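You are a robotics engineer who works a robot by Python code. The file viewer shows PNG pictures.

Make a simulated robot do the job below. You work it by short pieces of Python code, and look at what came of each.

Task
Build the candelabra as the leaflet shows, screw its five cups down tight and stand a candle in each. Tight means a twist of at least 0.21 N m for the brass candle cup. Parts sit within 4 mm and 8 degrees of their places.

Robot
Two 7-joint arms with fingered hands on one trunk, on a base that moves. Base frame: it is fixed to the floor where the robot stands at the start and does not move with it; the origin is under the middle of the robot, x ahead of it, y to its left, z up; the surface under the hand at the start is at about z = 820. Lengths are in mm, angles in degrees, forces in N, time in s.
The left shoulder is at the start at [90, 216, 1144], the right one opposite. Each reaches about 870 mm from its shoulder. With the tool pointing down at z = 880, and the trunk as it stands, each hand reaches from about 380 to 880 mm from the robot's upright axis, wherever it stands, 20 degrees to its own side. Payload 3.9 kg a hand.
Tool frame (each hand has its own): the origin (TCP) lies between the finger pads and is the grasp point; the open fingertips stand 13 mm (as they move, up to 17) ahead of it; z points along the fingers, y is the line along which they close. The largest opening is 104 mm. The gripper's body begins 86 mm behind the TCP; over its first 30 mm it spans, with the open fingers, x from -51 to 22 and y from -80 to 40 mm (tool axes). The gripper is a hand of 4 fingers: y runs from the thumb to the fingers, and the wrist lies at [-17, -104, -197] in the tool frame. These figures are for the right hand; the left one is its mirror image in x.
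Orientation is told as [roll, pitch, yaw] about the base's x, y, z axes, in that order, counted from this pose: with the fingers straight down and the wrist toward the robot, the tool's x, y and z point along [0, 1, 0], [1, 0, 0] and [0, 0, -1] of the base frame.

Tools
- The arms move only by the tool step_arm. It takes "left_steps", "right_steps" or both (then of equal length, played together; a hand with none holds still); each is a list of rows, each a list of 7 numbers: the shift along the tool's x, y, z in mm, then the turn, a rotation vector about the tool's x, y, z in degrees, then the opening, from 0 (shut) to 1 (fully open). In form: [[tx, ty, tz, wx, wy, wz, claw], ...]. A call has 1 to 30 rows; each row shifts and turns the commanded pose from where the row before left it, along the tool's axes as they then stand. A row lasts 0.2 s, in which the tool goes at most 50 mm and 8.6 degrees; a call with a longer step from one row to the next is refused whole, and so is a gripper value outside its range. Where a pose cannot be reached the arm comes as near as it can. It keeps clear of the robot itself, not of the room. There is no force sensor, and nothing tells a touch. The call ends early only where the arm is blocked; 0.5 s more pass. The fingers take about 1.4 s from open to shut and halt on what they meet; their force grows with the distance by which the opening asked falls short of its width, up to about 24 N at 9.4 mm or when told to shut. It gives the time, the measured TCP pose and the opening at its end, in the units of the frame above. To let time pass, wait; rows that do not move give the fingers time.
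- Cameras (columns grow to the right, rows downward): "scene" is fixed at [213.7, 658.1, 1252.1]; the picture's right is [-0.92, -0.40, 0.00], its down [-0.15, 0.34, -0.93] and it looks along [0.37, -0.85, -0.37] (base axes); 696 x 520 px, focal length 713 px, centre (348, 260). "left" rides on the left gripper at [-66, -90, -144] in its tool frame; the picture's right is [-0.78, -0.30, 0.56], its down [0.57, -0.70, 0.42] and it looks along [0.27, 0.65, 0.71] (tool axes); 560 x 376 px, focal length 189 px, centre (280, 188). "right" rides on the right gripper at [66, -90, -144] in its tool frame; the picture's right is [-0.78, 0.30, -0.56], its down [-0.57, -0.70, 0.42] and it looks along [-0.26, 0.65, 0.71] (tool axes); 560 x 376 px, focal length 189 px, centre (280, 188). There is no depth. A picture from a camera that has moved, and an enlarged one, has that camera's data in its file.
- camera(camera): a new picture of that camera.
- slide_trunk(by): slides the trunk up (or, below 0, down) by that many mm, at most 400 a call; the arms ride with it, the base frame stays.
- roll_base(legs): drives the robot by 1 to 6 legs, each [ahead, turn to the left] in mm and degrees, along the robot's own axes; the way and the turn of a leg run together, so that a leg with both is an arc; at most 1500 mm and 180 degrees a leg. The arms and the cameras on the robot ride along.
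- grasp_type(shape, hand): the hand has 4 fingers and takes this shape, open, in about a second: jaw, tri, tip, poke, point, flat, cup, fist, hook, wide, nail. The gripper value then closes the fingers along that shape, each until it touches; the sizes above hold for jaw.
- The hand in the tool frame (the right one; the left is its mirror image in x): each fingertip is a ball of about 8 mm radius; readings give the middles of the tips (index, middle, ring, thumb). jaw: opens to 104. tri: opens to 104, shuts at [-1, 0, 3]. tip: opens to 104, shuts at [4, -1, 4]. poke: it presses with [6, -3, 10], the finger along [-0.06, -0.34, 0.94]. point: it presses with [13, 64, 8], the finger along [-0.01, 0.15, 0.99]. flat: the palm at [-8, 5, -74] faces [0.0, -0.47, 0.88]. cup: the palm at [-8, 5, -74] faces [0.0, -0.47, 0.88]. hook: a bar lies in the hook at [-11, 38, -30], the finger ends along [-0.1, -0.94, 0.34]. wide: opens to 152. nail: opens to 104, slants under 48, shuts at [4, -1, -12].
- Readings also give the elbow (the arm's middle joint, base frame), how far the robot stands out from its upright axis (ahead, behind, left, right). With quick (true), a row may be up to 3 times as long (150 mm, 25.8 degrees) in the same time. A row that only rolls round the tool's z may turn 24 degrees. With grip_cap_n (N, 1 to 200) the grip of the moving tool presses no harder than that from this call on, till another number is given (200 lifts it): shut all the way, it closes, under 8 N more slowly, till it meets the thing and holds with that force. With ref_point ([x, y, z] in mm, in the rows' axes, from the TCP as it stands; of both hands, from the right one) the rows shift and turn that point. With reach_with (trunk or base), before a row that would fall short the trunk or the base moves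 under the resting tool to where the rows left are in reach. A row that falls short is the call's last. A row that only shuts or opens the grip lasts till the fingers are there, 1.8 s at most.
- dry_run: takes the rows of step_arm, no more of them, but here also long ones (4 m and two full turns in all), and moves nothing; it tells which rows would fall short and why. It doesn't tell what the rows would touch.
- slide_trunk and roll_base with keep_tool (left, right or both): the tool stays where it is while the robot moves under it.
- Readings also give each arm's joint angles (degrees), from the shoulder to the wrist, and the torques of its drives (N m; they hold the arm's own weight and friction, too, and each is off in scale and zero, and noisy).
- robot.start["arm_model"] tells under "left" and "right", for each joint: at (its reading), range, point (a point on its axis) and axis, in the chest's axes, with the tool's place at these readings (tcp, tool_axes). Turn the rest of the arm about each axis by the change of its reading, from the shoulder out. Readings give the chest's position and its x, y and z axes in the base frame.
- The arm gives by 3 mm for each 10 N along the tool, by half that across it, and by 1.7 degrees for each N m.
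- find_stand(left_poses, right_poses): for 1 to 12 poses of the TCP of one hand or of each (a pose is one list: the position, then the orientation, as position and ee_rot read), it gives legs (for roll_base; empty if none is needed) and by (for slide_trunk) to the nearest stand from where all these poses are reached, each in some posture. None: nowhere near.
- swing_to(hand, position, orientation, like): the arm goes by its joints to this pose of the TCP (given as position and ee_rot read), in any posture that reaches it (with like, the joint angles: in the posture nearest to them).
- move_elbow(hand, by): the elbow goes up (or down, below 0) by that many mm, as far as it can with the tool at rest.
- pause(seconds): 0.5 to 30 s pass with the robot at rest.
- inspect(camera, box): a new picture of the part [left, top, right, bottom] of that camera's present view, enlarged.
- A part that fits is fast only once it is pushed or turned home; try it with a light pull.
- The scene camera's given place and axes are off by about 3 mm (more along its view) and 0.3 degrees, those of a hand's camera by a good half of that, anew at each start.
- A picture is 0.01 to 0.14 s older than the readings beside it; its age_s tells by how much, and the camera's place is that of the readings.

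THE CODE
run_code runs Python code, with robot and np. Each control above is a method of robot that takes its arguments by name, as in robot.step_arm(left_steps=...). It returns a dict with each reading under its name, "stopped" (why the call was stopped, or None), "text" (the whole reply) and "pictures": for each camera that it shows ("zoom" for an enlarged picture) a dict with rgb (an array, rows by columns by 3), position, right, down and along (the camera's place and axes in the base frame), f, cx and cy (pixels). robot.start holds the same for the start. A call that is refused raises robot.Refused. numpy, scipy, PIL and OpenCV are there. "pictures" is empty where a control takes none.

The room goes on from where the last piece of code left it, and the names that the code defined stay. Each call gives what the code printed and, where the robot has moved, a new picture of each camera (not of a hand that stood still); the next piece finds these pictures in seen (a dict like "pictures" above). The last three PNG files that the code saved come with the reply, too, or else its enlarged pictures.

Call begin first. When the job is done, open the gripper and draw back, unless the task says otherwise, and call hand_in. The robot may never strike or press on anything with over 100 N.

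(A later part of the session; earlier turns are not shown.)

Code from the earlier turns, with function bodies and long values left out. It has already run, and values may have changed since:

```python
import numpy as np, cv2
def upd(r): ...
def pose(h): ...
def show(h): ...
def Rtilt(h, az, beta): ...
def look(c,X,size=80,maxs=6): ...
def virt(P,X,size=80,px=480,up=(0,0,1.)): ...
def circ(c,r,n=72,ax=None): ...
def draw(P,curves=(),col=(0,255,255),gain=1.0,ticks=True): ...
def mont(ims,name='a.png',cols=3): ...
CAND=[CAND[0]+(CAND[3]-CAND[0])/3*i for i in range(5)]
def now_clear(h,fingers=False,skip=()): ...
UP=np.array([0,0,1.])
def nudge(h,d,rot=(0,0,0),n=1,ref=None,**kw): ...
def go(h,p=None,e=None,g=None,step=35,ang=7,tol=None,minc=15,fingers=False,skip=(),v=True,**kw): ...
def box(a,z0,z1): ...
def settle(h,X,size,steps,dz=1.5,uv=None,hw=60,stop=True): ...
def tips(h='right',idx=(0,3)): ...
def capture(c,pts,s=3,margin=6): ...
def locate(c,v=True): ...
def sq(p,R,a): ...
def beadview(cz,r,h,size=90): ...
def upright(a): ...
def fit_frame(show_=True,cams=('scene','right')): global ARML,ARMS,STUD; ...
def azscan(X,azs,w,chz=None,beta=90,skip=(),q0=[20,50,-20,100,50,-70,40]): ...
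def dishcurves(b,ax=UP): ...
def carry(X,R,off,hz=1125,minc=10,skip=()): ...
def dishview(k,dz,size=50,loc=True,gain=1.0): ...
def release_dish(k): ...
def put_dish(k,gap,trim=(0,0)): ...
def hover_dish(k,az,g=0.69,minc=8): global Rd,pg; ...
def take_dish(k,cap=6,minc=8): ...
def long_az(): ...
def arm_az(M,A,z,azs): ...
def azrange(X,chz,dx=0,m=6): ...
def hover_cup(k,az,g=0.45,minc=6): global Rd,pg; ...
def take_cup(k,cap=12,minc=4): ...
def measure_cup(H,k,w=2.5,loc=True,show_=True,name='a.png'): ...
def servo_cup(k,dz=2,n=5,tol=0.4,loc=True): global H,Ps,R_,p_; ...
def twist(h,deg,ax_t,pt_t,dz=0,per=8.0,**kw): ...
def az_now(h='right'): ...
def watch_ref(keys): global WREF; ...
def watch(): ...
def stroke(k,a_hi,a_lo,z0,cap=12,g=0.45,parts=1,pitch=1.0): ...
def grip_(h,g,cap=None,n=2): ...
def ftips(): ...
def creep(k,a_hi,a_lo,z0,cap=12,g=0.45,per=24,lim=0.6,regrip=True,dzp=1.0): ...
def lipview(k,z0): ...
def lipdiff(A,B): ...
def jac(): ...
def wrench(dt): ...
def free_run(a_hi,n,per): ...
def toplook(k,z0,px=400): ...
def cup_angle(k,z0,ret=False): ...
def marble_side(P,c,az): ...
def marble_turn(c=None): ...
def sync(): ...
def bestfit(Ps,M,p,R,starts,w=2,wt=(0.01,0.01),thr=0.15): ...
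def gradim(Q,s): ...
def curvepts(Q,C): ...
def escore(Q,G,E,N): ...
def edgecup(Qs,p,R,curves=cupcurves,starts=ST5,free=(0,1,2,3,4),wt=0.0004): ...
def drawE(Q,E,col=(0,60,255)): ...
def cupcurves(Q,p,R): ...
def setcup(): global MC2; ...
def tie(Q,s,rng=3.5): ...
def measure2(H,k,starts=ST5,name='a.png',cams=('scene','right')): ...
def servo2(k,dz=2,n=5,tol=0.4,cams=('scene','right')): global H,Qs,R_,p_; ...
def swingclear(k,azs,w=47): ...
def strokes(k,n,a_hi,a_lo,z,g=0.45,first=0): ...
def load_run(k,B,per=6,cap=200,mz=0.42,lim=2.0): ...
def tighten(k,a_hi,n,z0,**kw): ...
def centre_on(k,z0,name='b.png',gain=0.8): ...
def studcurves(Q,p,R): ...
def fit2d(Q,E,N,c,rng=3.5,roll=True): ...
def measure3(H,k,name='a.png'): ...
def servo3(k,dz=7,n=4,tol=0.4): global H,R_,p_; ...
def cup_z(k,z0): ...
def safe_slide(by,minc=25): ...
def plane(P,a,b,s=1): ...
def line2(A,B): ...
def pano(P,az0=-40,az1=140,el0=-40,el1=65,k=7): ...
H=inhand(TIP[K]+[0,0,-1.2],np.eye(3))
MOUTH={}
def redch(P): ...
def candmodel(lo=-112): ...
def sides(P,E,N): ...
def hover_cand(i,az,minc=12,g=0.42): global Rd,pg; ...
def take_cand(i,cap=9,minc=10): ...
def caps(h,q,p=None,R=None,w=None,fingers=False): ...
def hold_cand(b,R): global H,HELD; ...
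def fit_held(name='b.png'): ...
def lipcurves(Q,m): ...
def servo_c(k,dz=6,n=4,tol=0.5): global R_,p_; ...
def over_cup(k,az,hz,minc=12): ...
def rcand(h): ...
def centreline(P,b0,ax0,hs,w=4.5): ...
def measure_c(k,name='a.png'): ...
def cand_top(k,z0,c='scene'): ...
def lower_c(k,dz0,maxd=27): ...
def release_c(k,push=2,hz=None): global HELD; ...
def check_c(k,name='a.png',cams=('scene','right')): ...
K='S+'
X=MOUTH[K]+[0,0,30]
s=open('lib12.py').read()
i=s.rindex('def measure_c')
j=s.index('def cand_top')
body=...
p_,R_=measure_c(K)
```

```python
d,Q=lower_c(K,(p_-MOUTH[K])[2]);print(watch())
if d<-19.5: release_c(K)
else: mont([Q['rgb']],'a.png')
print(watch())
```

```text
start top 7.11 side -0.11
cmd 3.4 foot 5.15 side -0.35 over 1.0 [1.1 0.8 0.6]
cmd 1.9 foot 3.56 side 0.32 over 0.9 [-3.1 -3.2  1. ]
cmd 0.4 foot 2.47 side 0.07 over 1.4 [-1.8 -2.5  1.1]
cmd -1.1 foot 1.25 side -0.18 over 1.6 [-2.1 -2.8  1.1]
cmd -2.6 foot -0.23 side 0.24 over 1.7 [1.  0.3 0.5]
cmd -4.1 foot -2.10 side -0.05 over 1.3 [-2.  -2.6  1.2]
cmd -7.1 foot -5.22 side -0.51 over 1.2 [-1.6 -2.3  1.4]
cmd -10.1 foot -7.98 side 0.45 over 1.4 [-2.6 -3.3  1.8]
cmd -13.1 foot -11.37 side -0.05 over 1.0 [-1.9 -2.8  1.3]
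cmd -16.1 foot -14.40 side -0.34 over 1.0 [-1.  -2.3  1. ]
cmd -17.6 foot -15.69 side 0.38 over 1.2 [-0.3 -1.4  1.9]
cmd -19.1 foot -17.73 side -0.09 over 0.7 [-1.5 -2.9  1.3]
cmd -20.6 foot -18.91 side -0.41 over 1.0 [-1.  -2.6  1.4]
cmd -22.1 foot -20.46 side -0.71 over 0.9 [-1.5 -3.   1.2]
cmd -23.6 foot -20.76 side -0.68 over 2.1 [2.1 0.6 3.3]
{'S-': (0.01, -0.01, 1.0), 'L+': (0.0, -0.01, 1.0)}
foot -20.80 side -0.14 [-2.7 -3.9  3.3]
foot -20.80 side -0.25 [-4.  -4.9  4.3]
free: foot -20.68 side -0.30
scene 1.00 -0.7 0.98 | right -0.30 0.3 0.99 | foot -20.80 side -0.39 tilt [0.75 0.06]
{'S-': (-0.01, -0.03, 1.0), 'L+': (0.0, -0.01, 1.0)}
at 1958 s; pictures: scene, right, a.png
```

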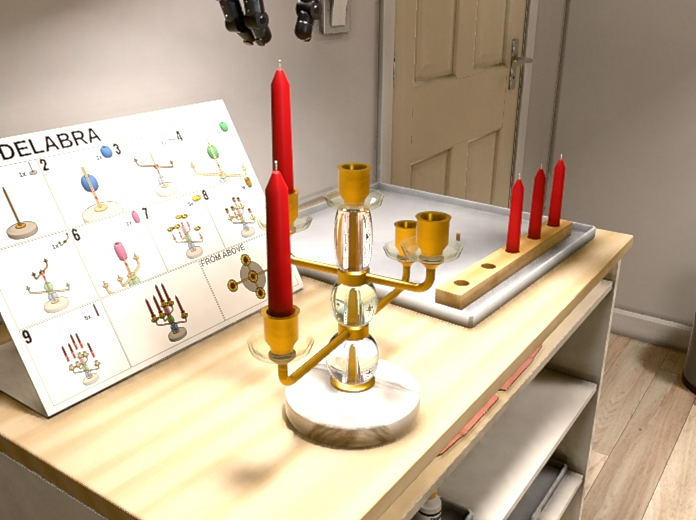

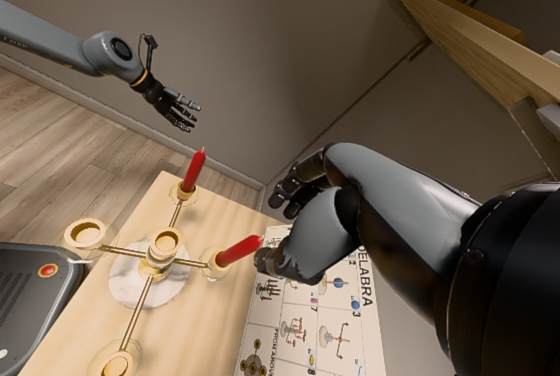

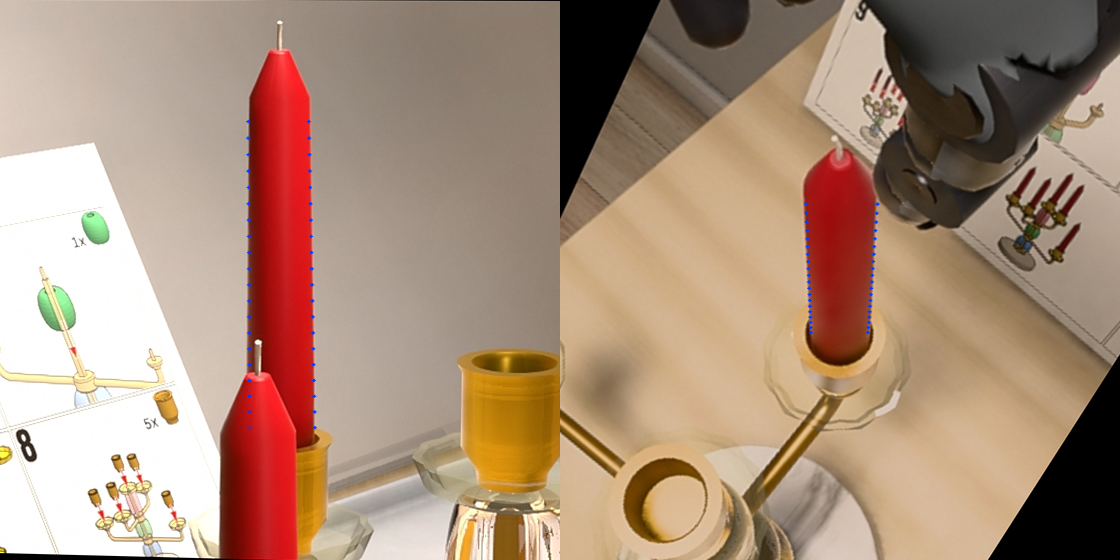

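```python
go('right',np.r_[pose('right')[0][:2],1228],g=0.42,fingers=True,minc=5)
go('right',[535,-130,1215],Rtilt('right',150,90),step=25,fingers=True,minc=20)
go('right',[510,-340,1080],Rtilt('right',125,90),step=30,fingers=True,minc=20)
r=upd(robot.move_elbow(hand='right',by=-50));show('right')
CAND[2]=CAND[2]+[0,1.2,0.3]
pc,Rc=hover_cand(2,115)
```

```text
right [ 546.6   52.5 1227.1] err [-2.   0.   0.9] [-0.  -0.1 -0. ] w 42.1 q [ 63  39 -48 107  75 -72   5] clear 39 thumb candleS+
right [ 532.1 -131.8 1214.9] err [2.9 1.8 0.1] [-0.2 -0.4  0. ] w 42.1 q [ 43  66 -32 122  85 -69  -3] clear 112 wrist hood0
right [ 514.2 -339.3 1081.9] err [-4.2 -0.7 -1.9] [-0.1  0.4 -0.3] w 42.0 q [  4  86 -20 118  82 -41  -6] clear 136 thumb cand2
right [ 514.1 -339.4 1081.7] [ 0.  -0.4 35.5] w 42.0 q [ -0.7  76.  -10.4 118.   77.1 -49.9  -7.7] elb [  96.5 -504.1 1307.1] t 1965.2
right [ 388.7 -401.6 1055.2] err [ 0.5 -3.1 -0.2] [0.  0.1 0.6] w 42.0 q [-45  70  20 131  71 -43  -7] clear 66 thumb cand2
right [ 388.8 -404.6 1002.4] err [ 0.4 -0.1 -0.7] [ 0.1  0.  -0. ] w 42.0 q [-40  69   9 126  67 -38 -10] clear 53 thumb cand3
top [ 390.23 -407.22  969.42] [ 0.22 -1.47 -0.44] tilt [0.02 0.35] (174, 0.14)
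at 1970 s; pictures: scene, right, a.png
```

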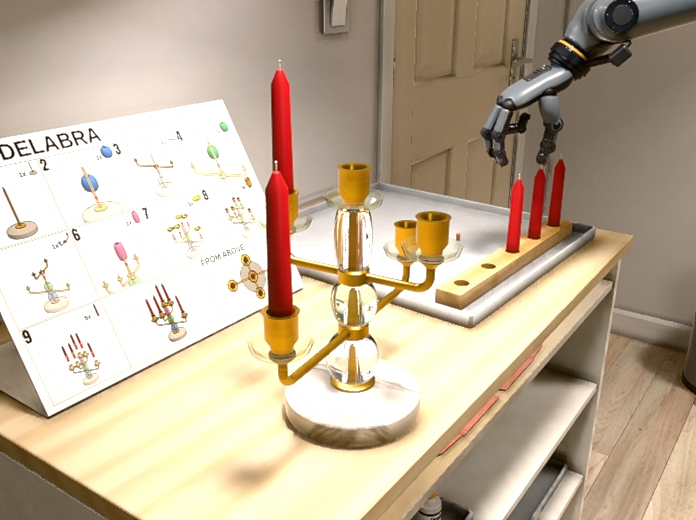

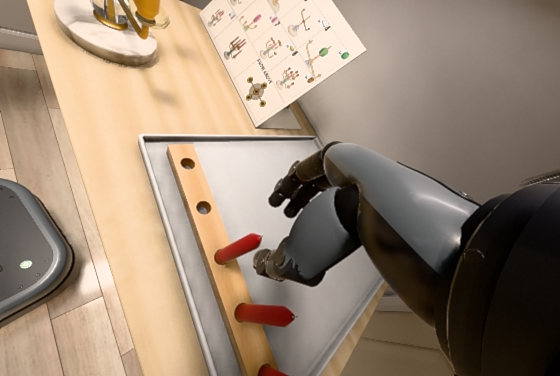

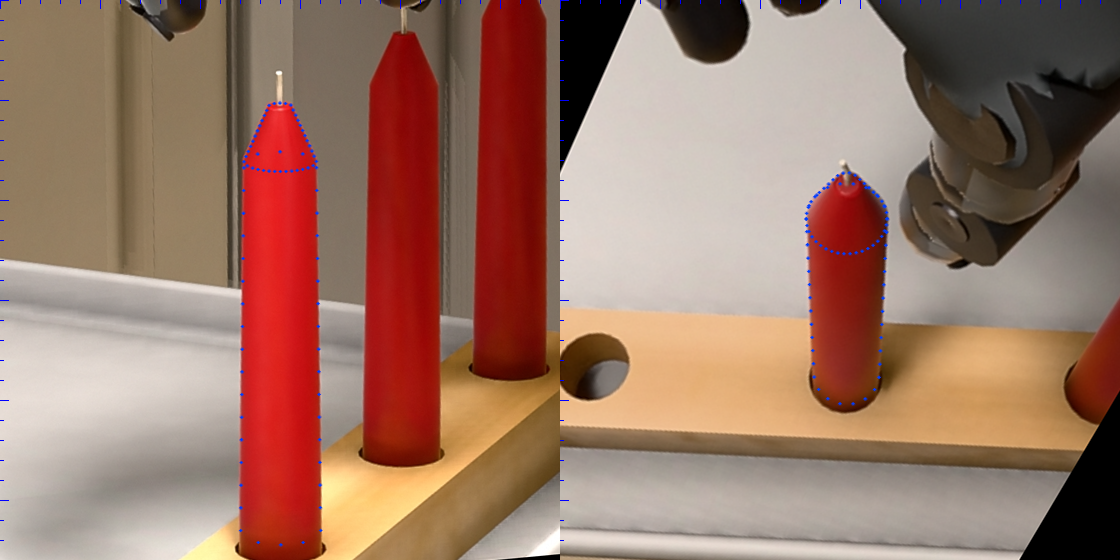

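```python
take_cand(2,cap=11);fit_held()
go('right',[520,-330,1100],Rtilt('right',140,90),step=25,fingers=True,minc=20)
go('right',[490,-130,1205],Rtilt('right',170,90),step=25,fingers=True,minc=20)
go('right',[420,-30,1215],Rtilt('right',175,90),step=25,fingers=True,minc=20)
K='S-';over_cup(K,165,1205)
watch_ref(['S+','L+','L-']);p_,R_=measure_c(K)
```

```text
right [ 390.7 -406.8  941.7] err [-1.3  0.4  1.6] [0.2 0.3 0.1] w 42.0 q [-33  65  -2 118  62 -34 -12] clear 36 ring cand3
width 26.2 [[9.2, 19.9, 4.1], [-9.9, 20.3, 3.7], [-29.5, -6.7, -53.7], [-0.1, -22.0, 3.0]]
width 12.0 [[7.6, 12.6, 4.2], [-10.6, 12.5, 4.4], [-30.7, -6.8, -57.5], [-0.1, -15.5, 2.8]]
width 10.0 [[8.2, 12.6, 5.3], [-11.2, 9.9, 4.0], [-30.5, -4.5, -62.7], [-0.1, -15.1, 3.4]]
[388.5, -405.4, 1004.7] 11.1 [[7.9, 12.5, 2.9], [-11.2, 9.9, 4.0], [-29.9, -4.1, -64.2], [-0.1, -15.1, 3.4]]
in hand [ -0.51  -1.16 114.71] [1.02 0.06] (139, 0.06)
right [ 521.8 -331.4 1098.8] err [-1.8  1.4  1.2] [-0.2  0.2 -0. ] w 10.6 q [  8  75 -11 112  91 -59 -27] clear 137 fore hood0
right [ 490.6 -130.  1203. ] err [-0.6  0.   2. ] [ 0.2 -0.3  0.1] w 9.8 q [ 37  62 -25 123  95 -77 -23] clear 104 candle cupL-
right [ 420.7  -29.1 1214.1] err [-0.7 -0.9  0.9] [-0.  -0.2 -0.2] w 9.8 q [ 44  54 -33 134  87 -77  -8] clear 73 candle dishC
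right [ 386.8   67.1 1205.7] err [-1.9  1.9 -0.7] [ 0.2  0.3 -0.1] w 9.8 q [ 52  41 -50 137  64 -77  19] clear 26 candle cupS-
right [ 385.6   68.9 1180.7] err [-0.7  0.1 -1.3] [ 0.4 -0.3  0. ] w 9.8 q [ 50  41 -53 136  61 -75  18] clear 31 candle S1
scene [-0.03 -0.06] 0.96 -2.80 1.6 1.0 | right [-1.86 -0.32] 0.69 1.60 -1.3 0.95 | dz foot 11.1 tip 5.2 off [ 3.43 -2.81 11.09] tilt [-0.83  1.42]
at 1991 s; pictures: scene, right, b.png, a.png
```

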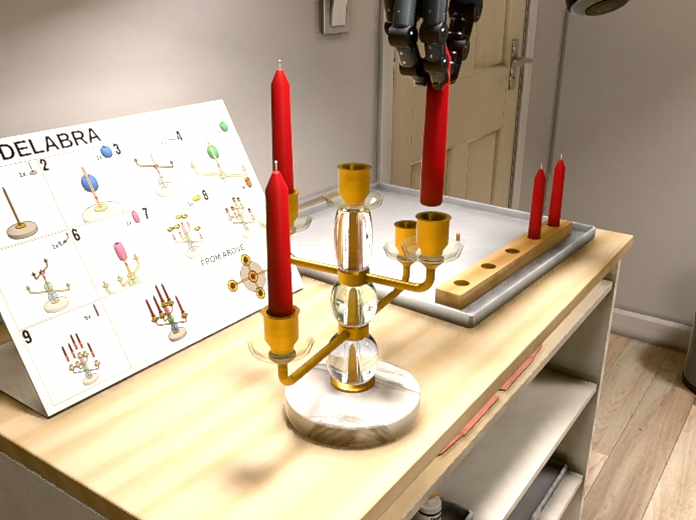

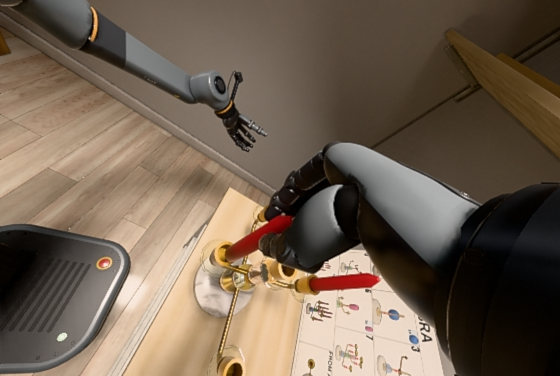

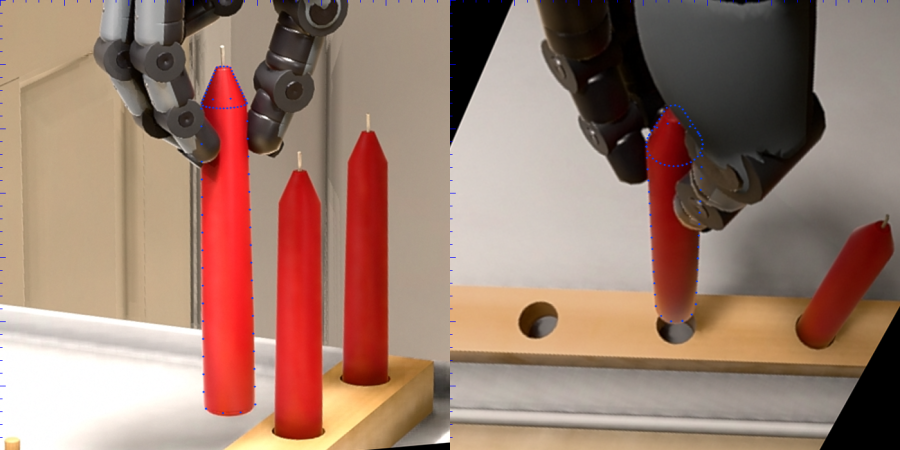

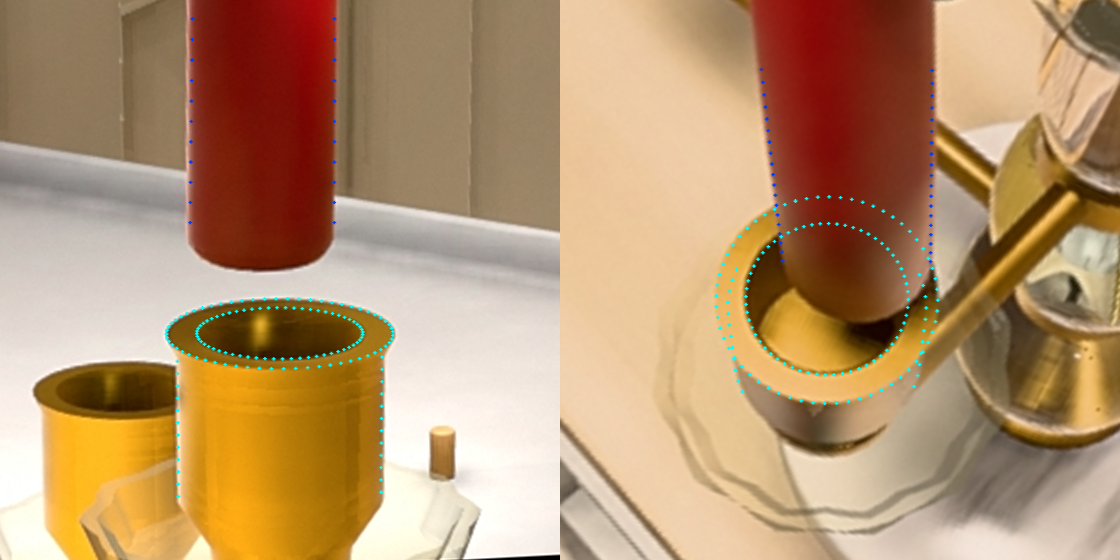

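```python
hold_cand(p_,R_)
twist('right',-17,pose('right')[1].T@UP,H[0],0,per=6);show('right')
p_,R_=measure_c(K);print(servo_c(K,dz=6,tol=0.6))
```

```text
right [ 386.7   69.8 1181.8] [ 0.   0.  58.1] w 9.4 q [ 48.7  39.2 -56.6 138.7  46.1 -80.4  37.7] elb [ 302.2 -353.7 1250.5] t 1992.6
scene [-0.07 -0.03] 0.96 2.40 -1.1 1.0 | right [-1.17  0.27] 0.71 -2.80 1.1 0.95 | dz foot 11.7 tip 12.8 off [ 1.36 -1.22 12.76] tilt [0.59 0.56]
scene [-0.21  0.19] 0.89 -2.00 0.1 1.0 | right [-1.44 -0.09] 0.69 0.10 -0.6 0.97 | dz foot 5.8 tip 6.8 off [-0.13 -0.9   6.76] tilt [0.38 1.16]
scene [-0.24  0.21] 0.85 1.30 0.0 1.0 | right [-0.85  0.48] 0.69 -1.30 -0.2 0.93 | dz foot 5.3 tip 6.0 off [-0.45  0.47  5.97] tilt [0.64 0.58]
True
at 1994 s; pictures: scene, right, a.png
```

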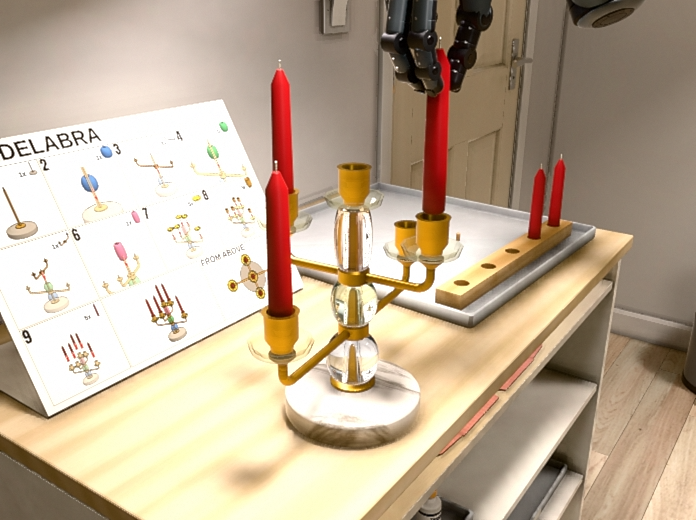

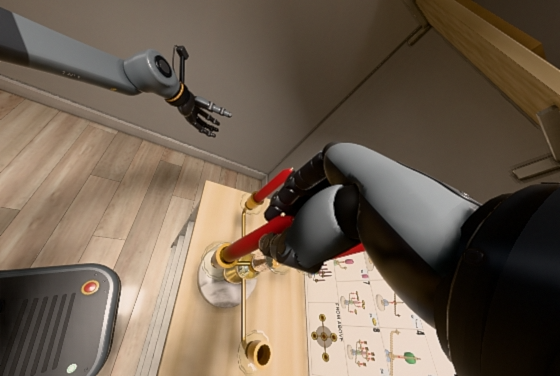

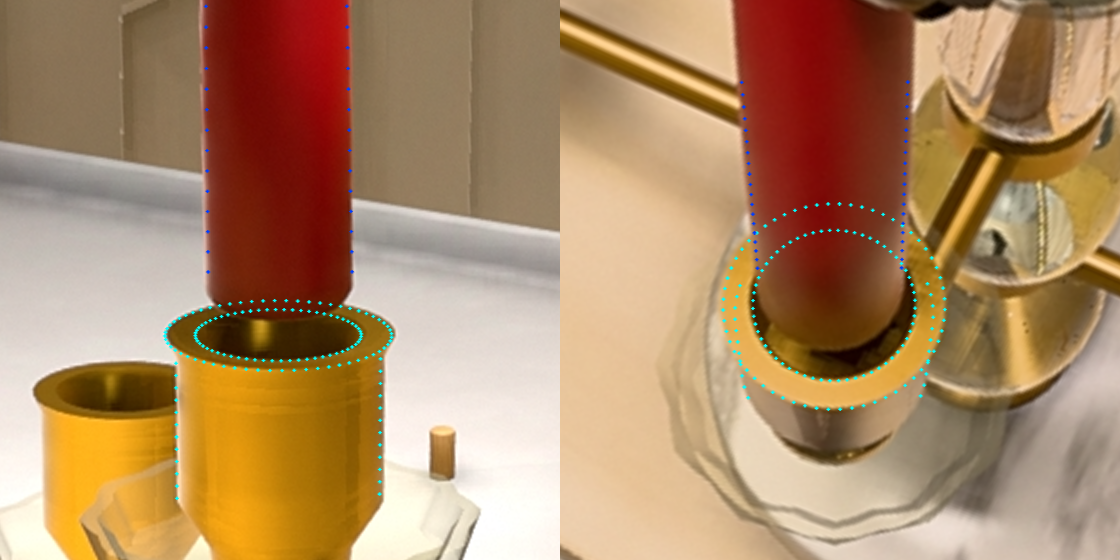

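```python
d,Q=lower_c(K,(p_-MOUTH[K])[2]);print(watch())
if d<-19.5: release_c(K)
else: mont([Q['rgb']],'a.png')
print(watch())
```

```text
start top 6.49 side -1.06
cmd 3.0 foot 3.37 side -1.44 over -0.1 [0.4 2.9 0.7]
cmd 1.5 foot 2.12 side -1.69 over 0.1 [0.1 1.8 1. ]
cmd -0.0 foot -0.13 side -1.75 over -0.6 [0.9 2.8 1.4]
cmd -1.5 foot -1.65 side -2.00 over -0.6 [1.  1.9 0.7]
cmd -3.0 foot -3.04 side -1.19 over -0.5 [ 0.9  2.4 -0.5]
cmd -6.0 foot -5.70 side -0.94 over -0.2 [0.6 1.4 0.7]
cmd -9.0 foot -8.87 side -1.12 over -0.4 [0.8 0.7 0.8]
cmd -12.0 foot -11.80 side -1.31 over -0.3 [ 1.6 -0.4  0.9]
cmd -15.0 foot -14.61 side -0.44 over -0.1 [1.8 3.  1. ]
cmd -16.5 foot -16.06 side -0.69 over -0.1 [ 1.6 -0.2  0.7]
cmd -18.0 foot -17.52 side -1.12 over -0.0 [ 1.5 -0.1  1.1]
cmd -19.5 foot -19.10 side -1.19 over -0.1 [1.6 1.4 0.7]
cmd -21.0 foot -20.44 side -1.19 over 0.1 [1.9 0.4 1.4]
cmd -22.5 foot -20.53 side -1.25 over 1.5 [ 1.1 -0.4  2.7]
cmd -24.0 foot -20.61 side -1.00 over 2.9 [3.2 1.6 7.9]
{'S+': (-0.04, -0.04, 1.0), 'L+': (-0.04, -0.02, 1.0), 'L-': (0.01, 0.0, 1.0)}
foot -20.72 side -0.38 [-0.2 -1.9 -0.1]
foot -20.72 side -0.25 [-0.9 -2.3  2.2]
free: foot -20.72 side 0.06
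scene -0.20 -0.1 1.0 | right -2.00 0.2 0.97 | foot -20.72 side -0.39 tilt [ 0.17 -0.18]
{'S+': (0.0, -0.07, 1.0), 'L+': (-0.06, -0.01, 1.0), 'L-': (0.09, 0.02, 1.0)}
at 2007 s; pictures: scene, right, a.png
```

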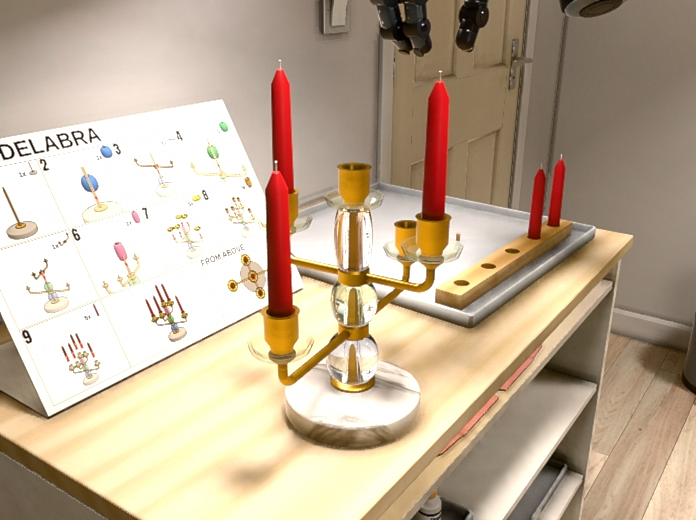

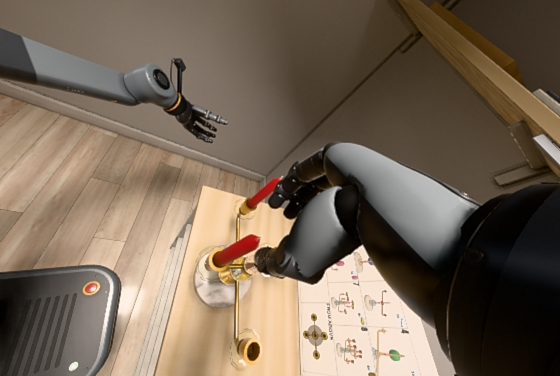

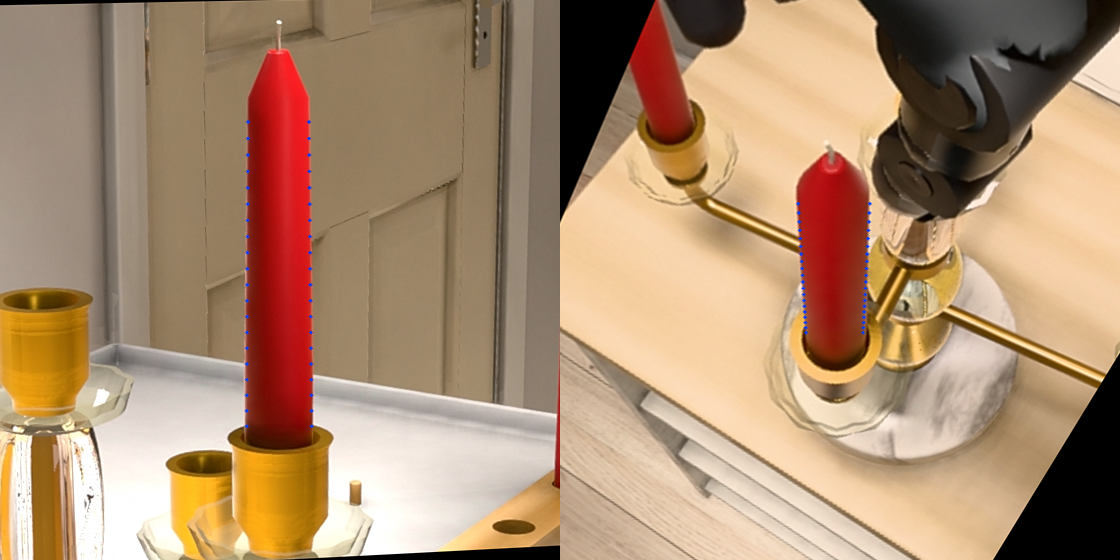

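```python
go('right',np.r_[pose('right')[0][:2],1226],g=0.42,fingers=True,minc=5)
go('right',[440,-50,1226],Rtilt('right',170,90),step=20,fingers=True,minc=20)
go('right',[520,-200,1180],Rtilt('right',155,90),step=25,fingers=True,minc=20)
go('right',[490,-430,1070],Rtilt('right',120,90),step=30,fingers=True,minc=20)
pc,Rc=hover_cand(3,112)
```

```text
right [ 384.3   70.1 1226.8] err [ 0.6  0.7 -0.8] [0. 0. 0.] w 41.8 q [ 53  38 -50 140  54 -85  39] clear 38 thumb candleS-
right [ 441.4  -48.7 1225.4] err [-1.4 -1.3  0.6] [-0.5  0.2  0.4] w 41.8 q [ 42  55 -29 133  86 -78  -6] clear 92 index candleS-
right [ 519.7 -199.4 1179.5] err [ 0.3 -0.6  0.5] [ 0.3 -0.1 -0.4] w 41.8 q [ 27  66 -18 120  90 -73 -20] clear 107 fore hood0
right [ 489.1 -431.4 1074.1] err [ 0.9  1.4 -4.1] [-0.1  0.   0.1] w 41.8 q [-14  72   6 112  83 -54 -19] clear 122 thumb cand3
right [ 369.9 -482.2 1052.3] err [-0.9 -1.3  2.7] [ 0.3  0.  -0.1] w 41.7 q [-45  62  29 122  82 -51 -24] clear 63 thumb cand3
right [ 369.4 -484.4 1001.9] err [-0.4  0.9 -0.2] [-0.4  0.4 -0.1] w 41.7 q [-41  60  20 117  80 -46 -28] clear 51 thumb cand4
top [ 370.23 -486.15  969.37] [ 0.44 -1.56 -0.54] tilt [0.21 0.29] (177, 0.1)
at 2020 s; pictures: scene, right, a.png
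```

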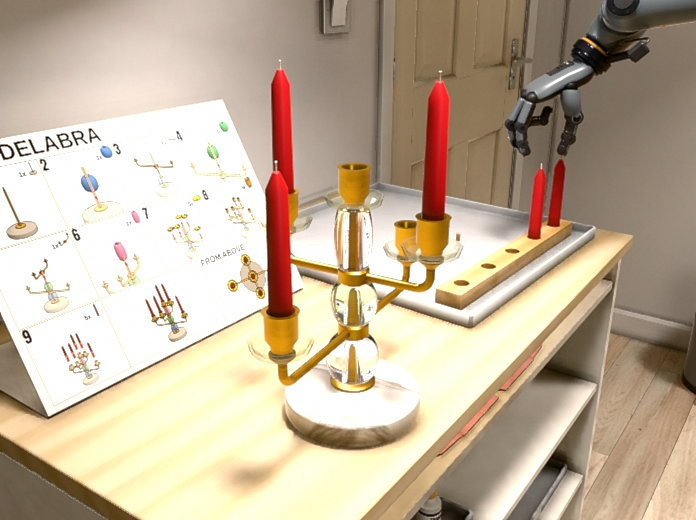

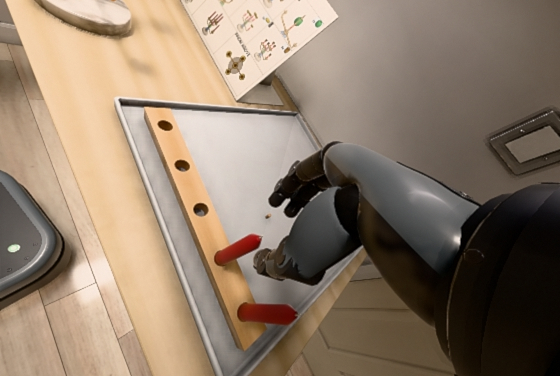

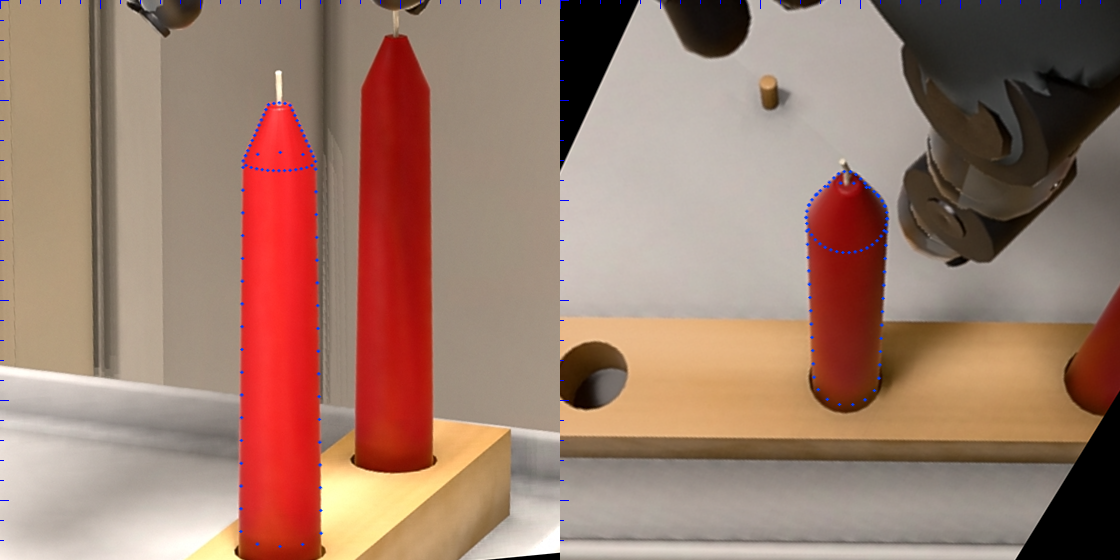

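```python
take_cand(3,cap=11);fit_held()
go('right',[500,-380,1100],Rtilt('right',135,90),step=25,fingers=True,minc=20)
go('right',[500,-200,1190],Rtilt('right',155,90),step=25,fingers=True,minc=20)
go('right',[458,-50,1235],Rtilt('right',155,90),step=25,fingers=True,minc=20)
K='C';over_cup(K,152,1230)
s=open('lib12.py').read().replace("dz=zt if np.isfinite(zt) and abs(zt-(b0-m)[2])<5 else","dz=zt if k!='C' and np.isfinite(zt) and abs(zt-(b0-m)[2])<5 else");open('lib12.py','w').write(s);exec(s)
watch_ref(['S-','L+','L-']);p_,R_=measure_c(K);print(servo_c(K,dz=6,tol=0.6))
```

```text
right [ 368.5 -484.3  941.8] err [ 0.9 -0.9  1.5] [-0.2  0.1 -0. ] w 41.7 q [-36  58  11 110  77 -42 -32] clear 34 ring cand4
width 28.3 [[9.2, 21.3, 4.0], [-10.6, 21.4, 4.2], [-30.6, -7.3, -54.0], [-0.5, -22.1, 2.9]]
width 13.4 [[8.6, 13.2, 4.1], [-11.5, 12.0, 5.2], [-29.6, -6.7, -57.0], [-0.2, -16.3, 3.5]]
width 11.5 [[8.7, 11.3, 3.9], [-12.0, 10.8, 3.7], [-29.8, -4.0, -64.2], [-0.1, -15.1, 2.2]]
[369.2, -484.2, 1003.4] 11.0 [[8.7, 11.3, 3.9], [-12.0, 10.8, 3.7], [-29.8, -4.0, -64.2], [-0.1, -15.1, 2.2]]
in hand [ -1.44  -1.08 113.41] [0.63 0.35] (132, 0.1)
right [ 500.4 -379.8 1098.4] err [-0.4 -0.2  1.6] [-0.1 -0.3  0. ] w 11.0 q [ -4  73   2 112  91 -61 -29] clear 154 fore hood0
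right [ 500.7 -201.7 1191.1] err [-0.7  1.7 -1.1] [0.  0.1 0.4] w 11.0 q [ 24  69 -15 125  91 -72 -18] clear 127 fore hood0
right [ 456.8  -49.5 1232.9] err [ 1.2 -0.5  2.1] [ 0.   0.1 -0.1] w 11.0 q [ 43  57 -32 135  77 -77  10] clear 92 candle dishC
right [ 465.3   62.8 1232.3] err [-0.  -0.7 -2.3] [-0.1  0.2 -0.2] w 11.0 q [ 56  40 -47 126  63 -78  24] clear 18 candle cupC
right [ 464.9   61.4 1214.6] err [ 0.4  0.7 -0.2] [-0.1  0.   0.2] w 11.0 q [ 55  40 -49 126  60 -77  24] clear 31 candle stem
scene [-0.49  0.14] 0.97 0.30 -0.2 1.0 | right [-0.95  0.39] 0.58 -0.00 -0.7 0.98 | dz foot 10.3 tip 6.5 off [-0.66 -1.77 10.31] tilt [0.25 1.49]
scene [-0.52  0.05] 0.97 1.20 0.0 1.0 | right [0.48 0.54] 0.56 1.80 0.1 0.97 | dz foot 6.4 tip 6.5 off [-0.88 -0.68  6.4 ] tilt [0.64 0.74]
scene [-0.5   0.16] 0.97 -1.80 0.0 1.0 | right [-0.39 -1.01] 0.59 -2.50 0.3 1.0 | dz foot 6.7 tip 6.4 off [-0.15  0.46  6.73] tilt [-0.06 -0.49]
True
at 2043 s; pictures: scene, right, b.png, a.png
```

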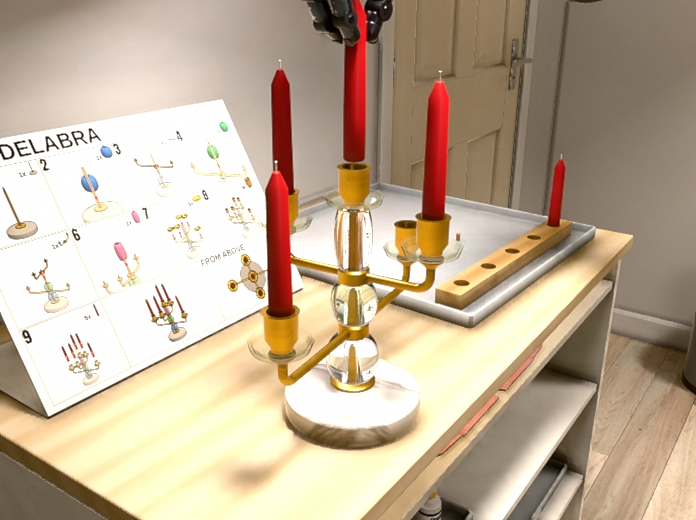

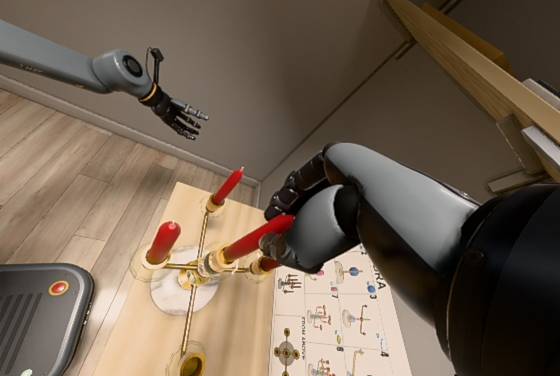

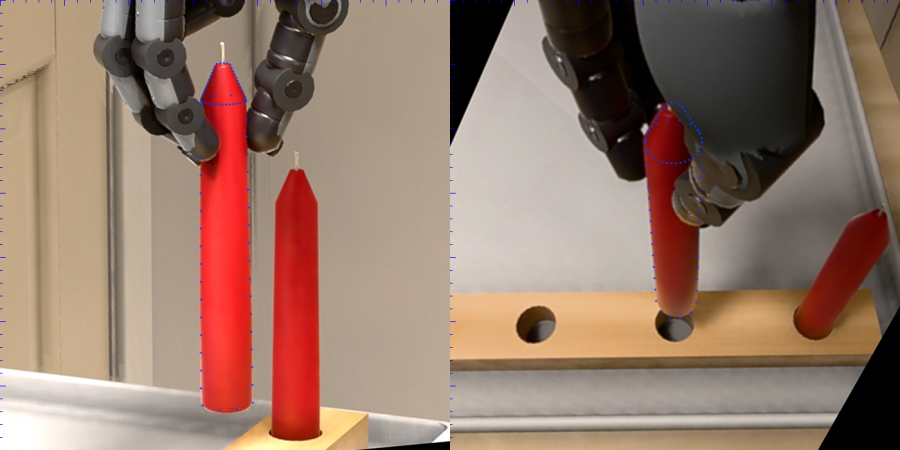

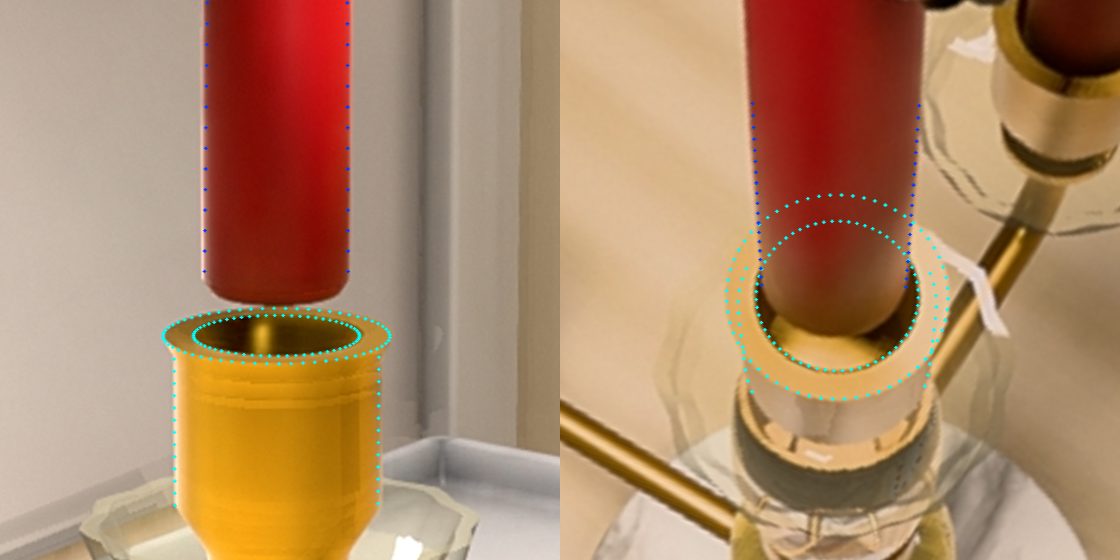

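```python
nudge('right',[0,0,-4],n=2)
d,Q=lower_c(K,(p_-MOUTH[K])[2]-4);print(watch(),now_clear('right',True,('cupC','dishC','stem','pink')))
if d<-19.5: release_c(K,push=1)
else: mont([Q['rgb']],'a.png')
print(watch())
```

```text
start top 5.27 side 0.31
cmd 1.2 foot 2.43 side 0.19 over -1.3 [-3.2 -4.7 -2.5]
cmd -0.3 foot 1.21 side -0.31 over -1.1 [-1.1 -1.9 -1.1]
cmd -1.8 foot -0.14 side -0.38 over -0.9 [-0.9 -2.8 -1.4]
cmd -3.3 foot -1.62 side -0.69 over -0.9 [-0.9 -2.7 -1. ]
cmd -6.3 foot -5.12 side 0.00 over -1.4 [ 0.7  0.4 -1.5]
cmd -9.3 foot -7.63 side -0.27 over -0.9 [-0.6  0.7 -1.3]
cmd -12.3 foot -10.27 side -0.62 over -0.5 [-0.4 -2.4 -1.3]
cmd -15.3 foot -13.42 side 0.25 over -0.7 [-1.1 -3.2 -0.9]
cmd -16.8 foot -15.46 side -0.36 over -1.2 [-0.1 -2.9 -0.4]
cmd -18.3 foot -16.50 side 0.02 over -0.8 [ 1.3  0.9 -0.7]
cmd -19.8 foot -18.17 side 0.22 over -0.9 [ 0.  -2.7 -0.3]
cmd -21.3 foot -20.35 side -0.01 over -1.6 [ 0.6  0.4 -0.3]
cmd -22.8 foot -20.66 side -0.31 over -0.4 [ 0.8 -2.3  1.9]
cmd -24.3 foot -20.60 side -0.19 over 1.1 [ 0.2 -3.8  2.5]
cmd -25.8 foot -20.66 side -0.19 over 2.6 [ 1.1 -2.6  6.3]
{'S-': (-0.05, -0.07, 0.99), 'L+': (-0.01, -0.02, 1.0), 'L-': (-0.02, 0.01, 1.0)} (np.float64(42.51465978682914), 'ring', 'candleS+')
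foot -20.68 side -0.38 [-1.8  2.2  0.3]
free: foot -20.56 side -0.02
scene -0.10 -0.1 1.0 | right -0.20 -0.2 0.99 | foot -21.31 side -0.40 tilt [0.01 0.26]
{'S-': (-0.03, -0.09, 0.99), 'L+': (-0.02, -0.03, 1.0), 'L-': (-0.01, 0.0, 1.0)}
at 2057 s; pictures: scene, right, a.png
```

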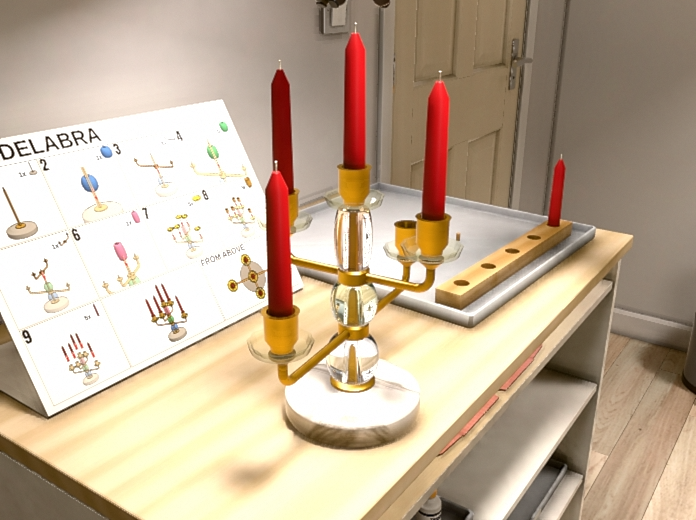

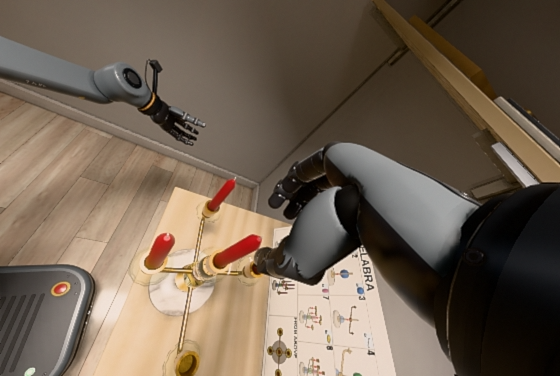

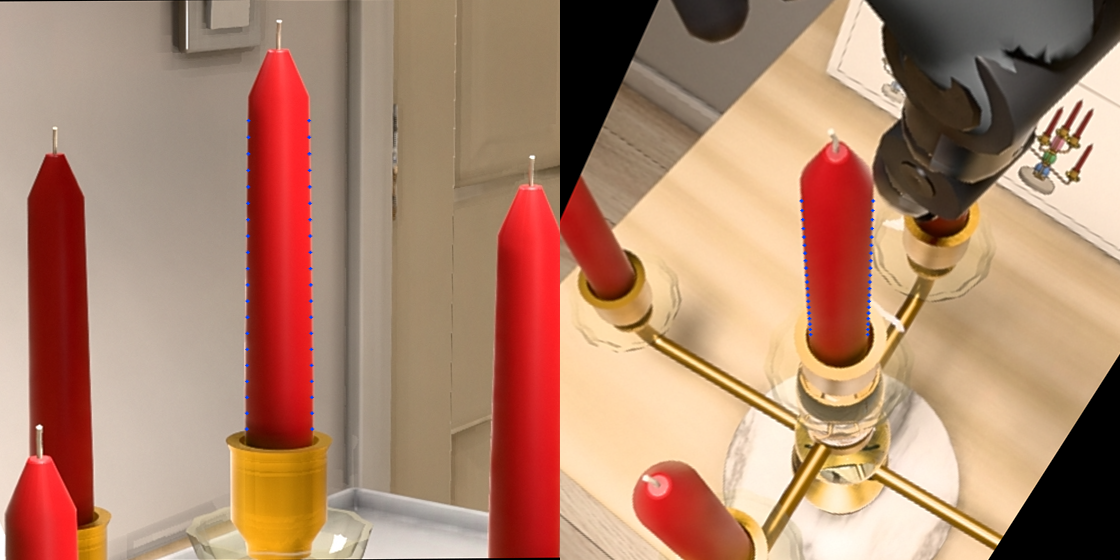

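```python
go('right',np.r_[pose('right')[0][:2],1262],g=0.42,fingers=True,minc=5)
go('right',[470,-60,1258],Rtilt('right',160,90),step=20,fingers=True,minc=20)
go('right',[510,-210,1180],Rtilt('right',155,90),step=25,fingers=True,minc=20)
go('right',[470,-480,1070],Rtilt('right',115,90),step=30,fingers=True,minc=20)
CAND[4]=CAND[4]+[0.4,-1.5,-0.8]
pc,Rc=hover_cand(4,108)
```

```text
right [ 464.9   63.8 1262.9] err [-0.8 -2.1 -0.9] [-0.  -0.  -0.1] w 42.8 q [ 59  39 -44 126  66 -80  25] clear 38 thumb candleC
right [ 469.6  -61.4 1259.9] err [ 0.4  1.4 -1.9] [ 0.2 -0.3 -0.1] w 42.6 q [ 46  56 -27 130  85 -80   2] clear 83 index candleC
right [ 512.9 -209.7 1178.4] err [-2.9 -0.3  1.6] [-0.1  0.4 -0.2] w 42.6 q [ 24  66 -15 121  90 -73 -22] clear 114 fore hood0
right [ 469.7 -479.6 1071.3] err [ 0.3 -0.4 -1.3] [ 0.1 -0.3 -0. ] w 42.6 q [-20  70  14 109  83 -55 -22] clear 131 thumb cand4
right [ 346.1 -564.3 1053.5] err [3.2 1.7 1.5] [ 0.  0. -0.] w 42.6 q [-43  58  35 111  89 -58 -35] clear 64 index cand4
right [ 348.7 -562.8 1001.8] err [ 0.6  0.2 -0.5] [ 0.  0. -0.] w 42.6 q [-39  57  27 106  86 -53 -38] clear 218 palm table
top [ 350.03 -564.24  969.44] [ 0.07 -0.51 -0.03] tilt [0.25 0.02] (178, 0.1)
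at 2068 s; pictures: scene, right, a.png
```

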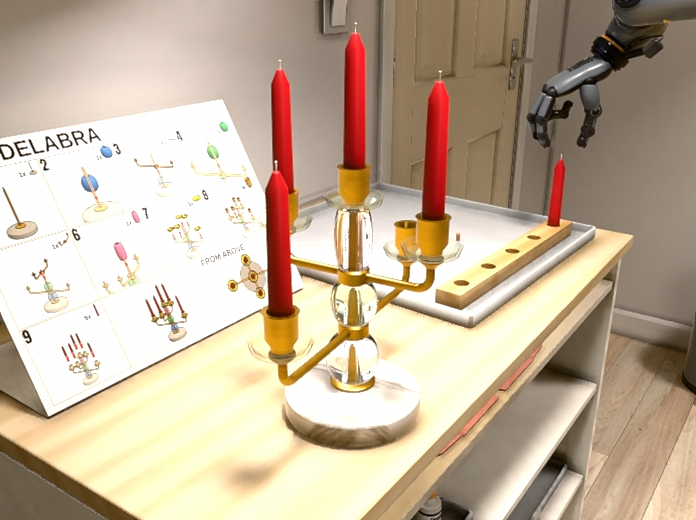

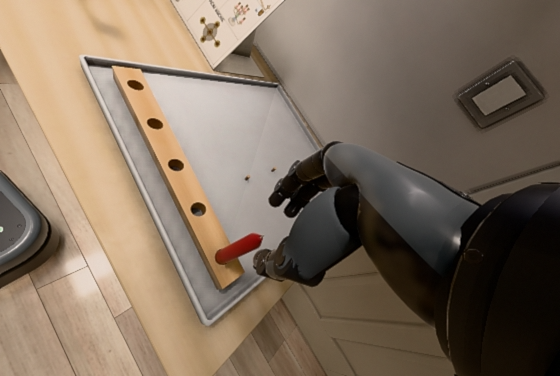

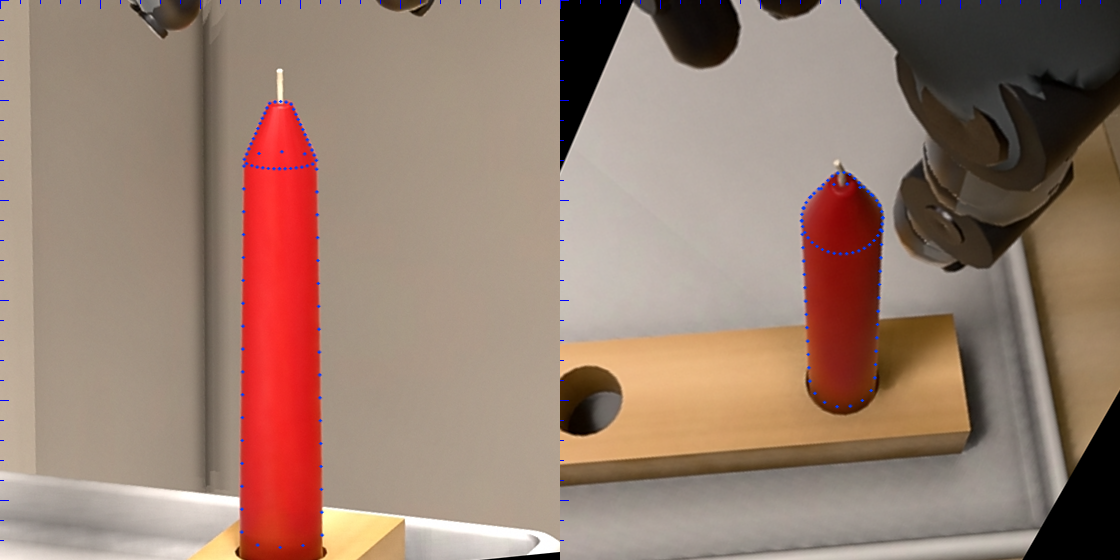

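```python
take_cand(4,cap=11);fit_held()
go('right',[480,-400,1090],Rtilt('right',135,90),step=25,fingers=True,minc=20)
go('right',[480,-180,1145],Rtilt('right',155,90),step=25,fingers=True,minc=20)
K='L-';over_cup(K,152,1145,minc=20)
watch_ref(['S-','L+']);p_,R_=measure_c(K);print(servo_c(K,dz=6,tol=0.6))
```

```text
right [ 349.5 -562.7  942.6] err [-0.3 -0.4  0.7] [ 0.  0. -0.] w 42.6 q [-34  54  19  99  84 -49 -43] clear 159 palm table
width 23.8 [[8.8, 20.4, 4.1], [-11.1, 19.5, 4.0], [-30.1, -6.9, -53.9], [-0.5, -21.1, 2.8]]
width 10.0 [[7.4, 13.1, 3.9], [-11.5, 14.0, 4.0], [-30.2, -7.3, -58.1], [0.0, -14.9, 2.3]]
width 9.5 [[7.1, 12.2, 4.7], [-11.4, 13.2, 3.8], [-30.4, -5.5, -62.5], [1.0, -14.3, 2.3]]
[347.2, -562.0, 1002.0] 9.5 [[7.1, 12.2, 4.7], [-11.4, 13.2, 3.8], [-29.9, -5.1, -63.8], [1.0, -14.3, 2.3]]
in hand [  0.34   0.21 112.48] [ 1.5  -0.63] (132, 0.07)
right [ 482.3 -398.8 1091.2] err [-2.3 -1.2 -1.2] [-0.1  0.1  0.3] w 9.5 q [-10  71   7 113  91 -62 -32] clear 173 fore hood0
right [ 478.1 -182.1 1145.5] err [ 1.9  2.1 -0.5] [ 0.2 -0.1 -0.2] w 7.9 q [ 18  67 -18 129  84 -69 -16] clear 99 candle cupL-
right [ 456.6  -67.9 1145.6] err [-2.7 -1.4 -0.6] [-0.2  0.2  0. ] w 8.0 q [ 29  56 -34 135  63 -71   6] clear 28 candle cupL-
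right [ 454.4  -69.  1117.7] err [-0.5 -0.3  0.1] [ 0.1  0.3 -0.2] w 7.5 q [ 26  55 -37 134  60 -68   4] clear 30 candle L-1
scene [0.04 0.07] 0.8 -0.70 0.7 1.0 | right [0.63 0.44] 0.5 2.50 -0.7 0.96 | dz foot 9.6 tip 10.0 off [ 2.24 -1.47 10.05] tilt [0.49 1.05]
scene [0.07 0.2 ] 0.76 -0.30 0.0 1.0 | right [-0.56  0.53] 0.52 -1.50 0.3 0.98 | dz foot 6.6 tip 6.9 off [-0.47 -0.04  6.89] tilt [0.68 0.23]
True
at 2088 s; pictures: scene, right, b.png, a.png
```

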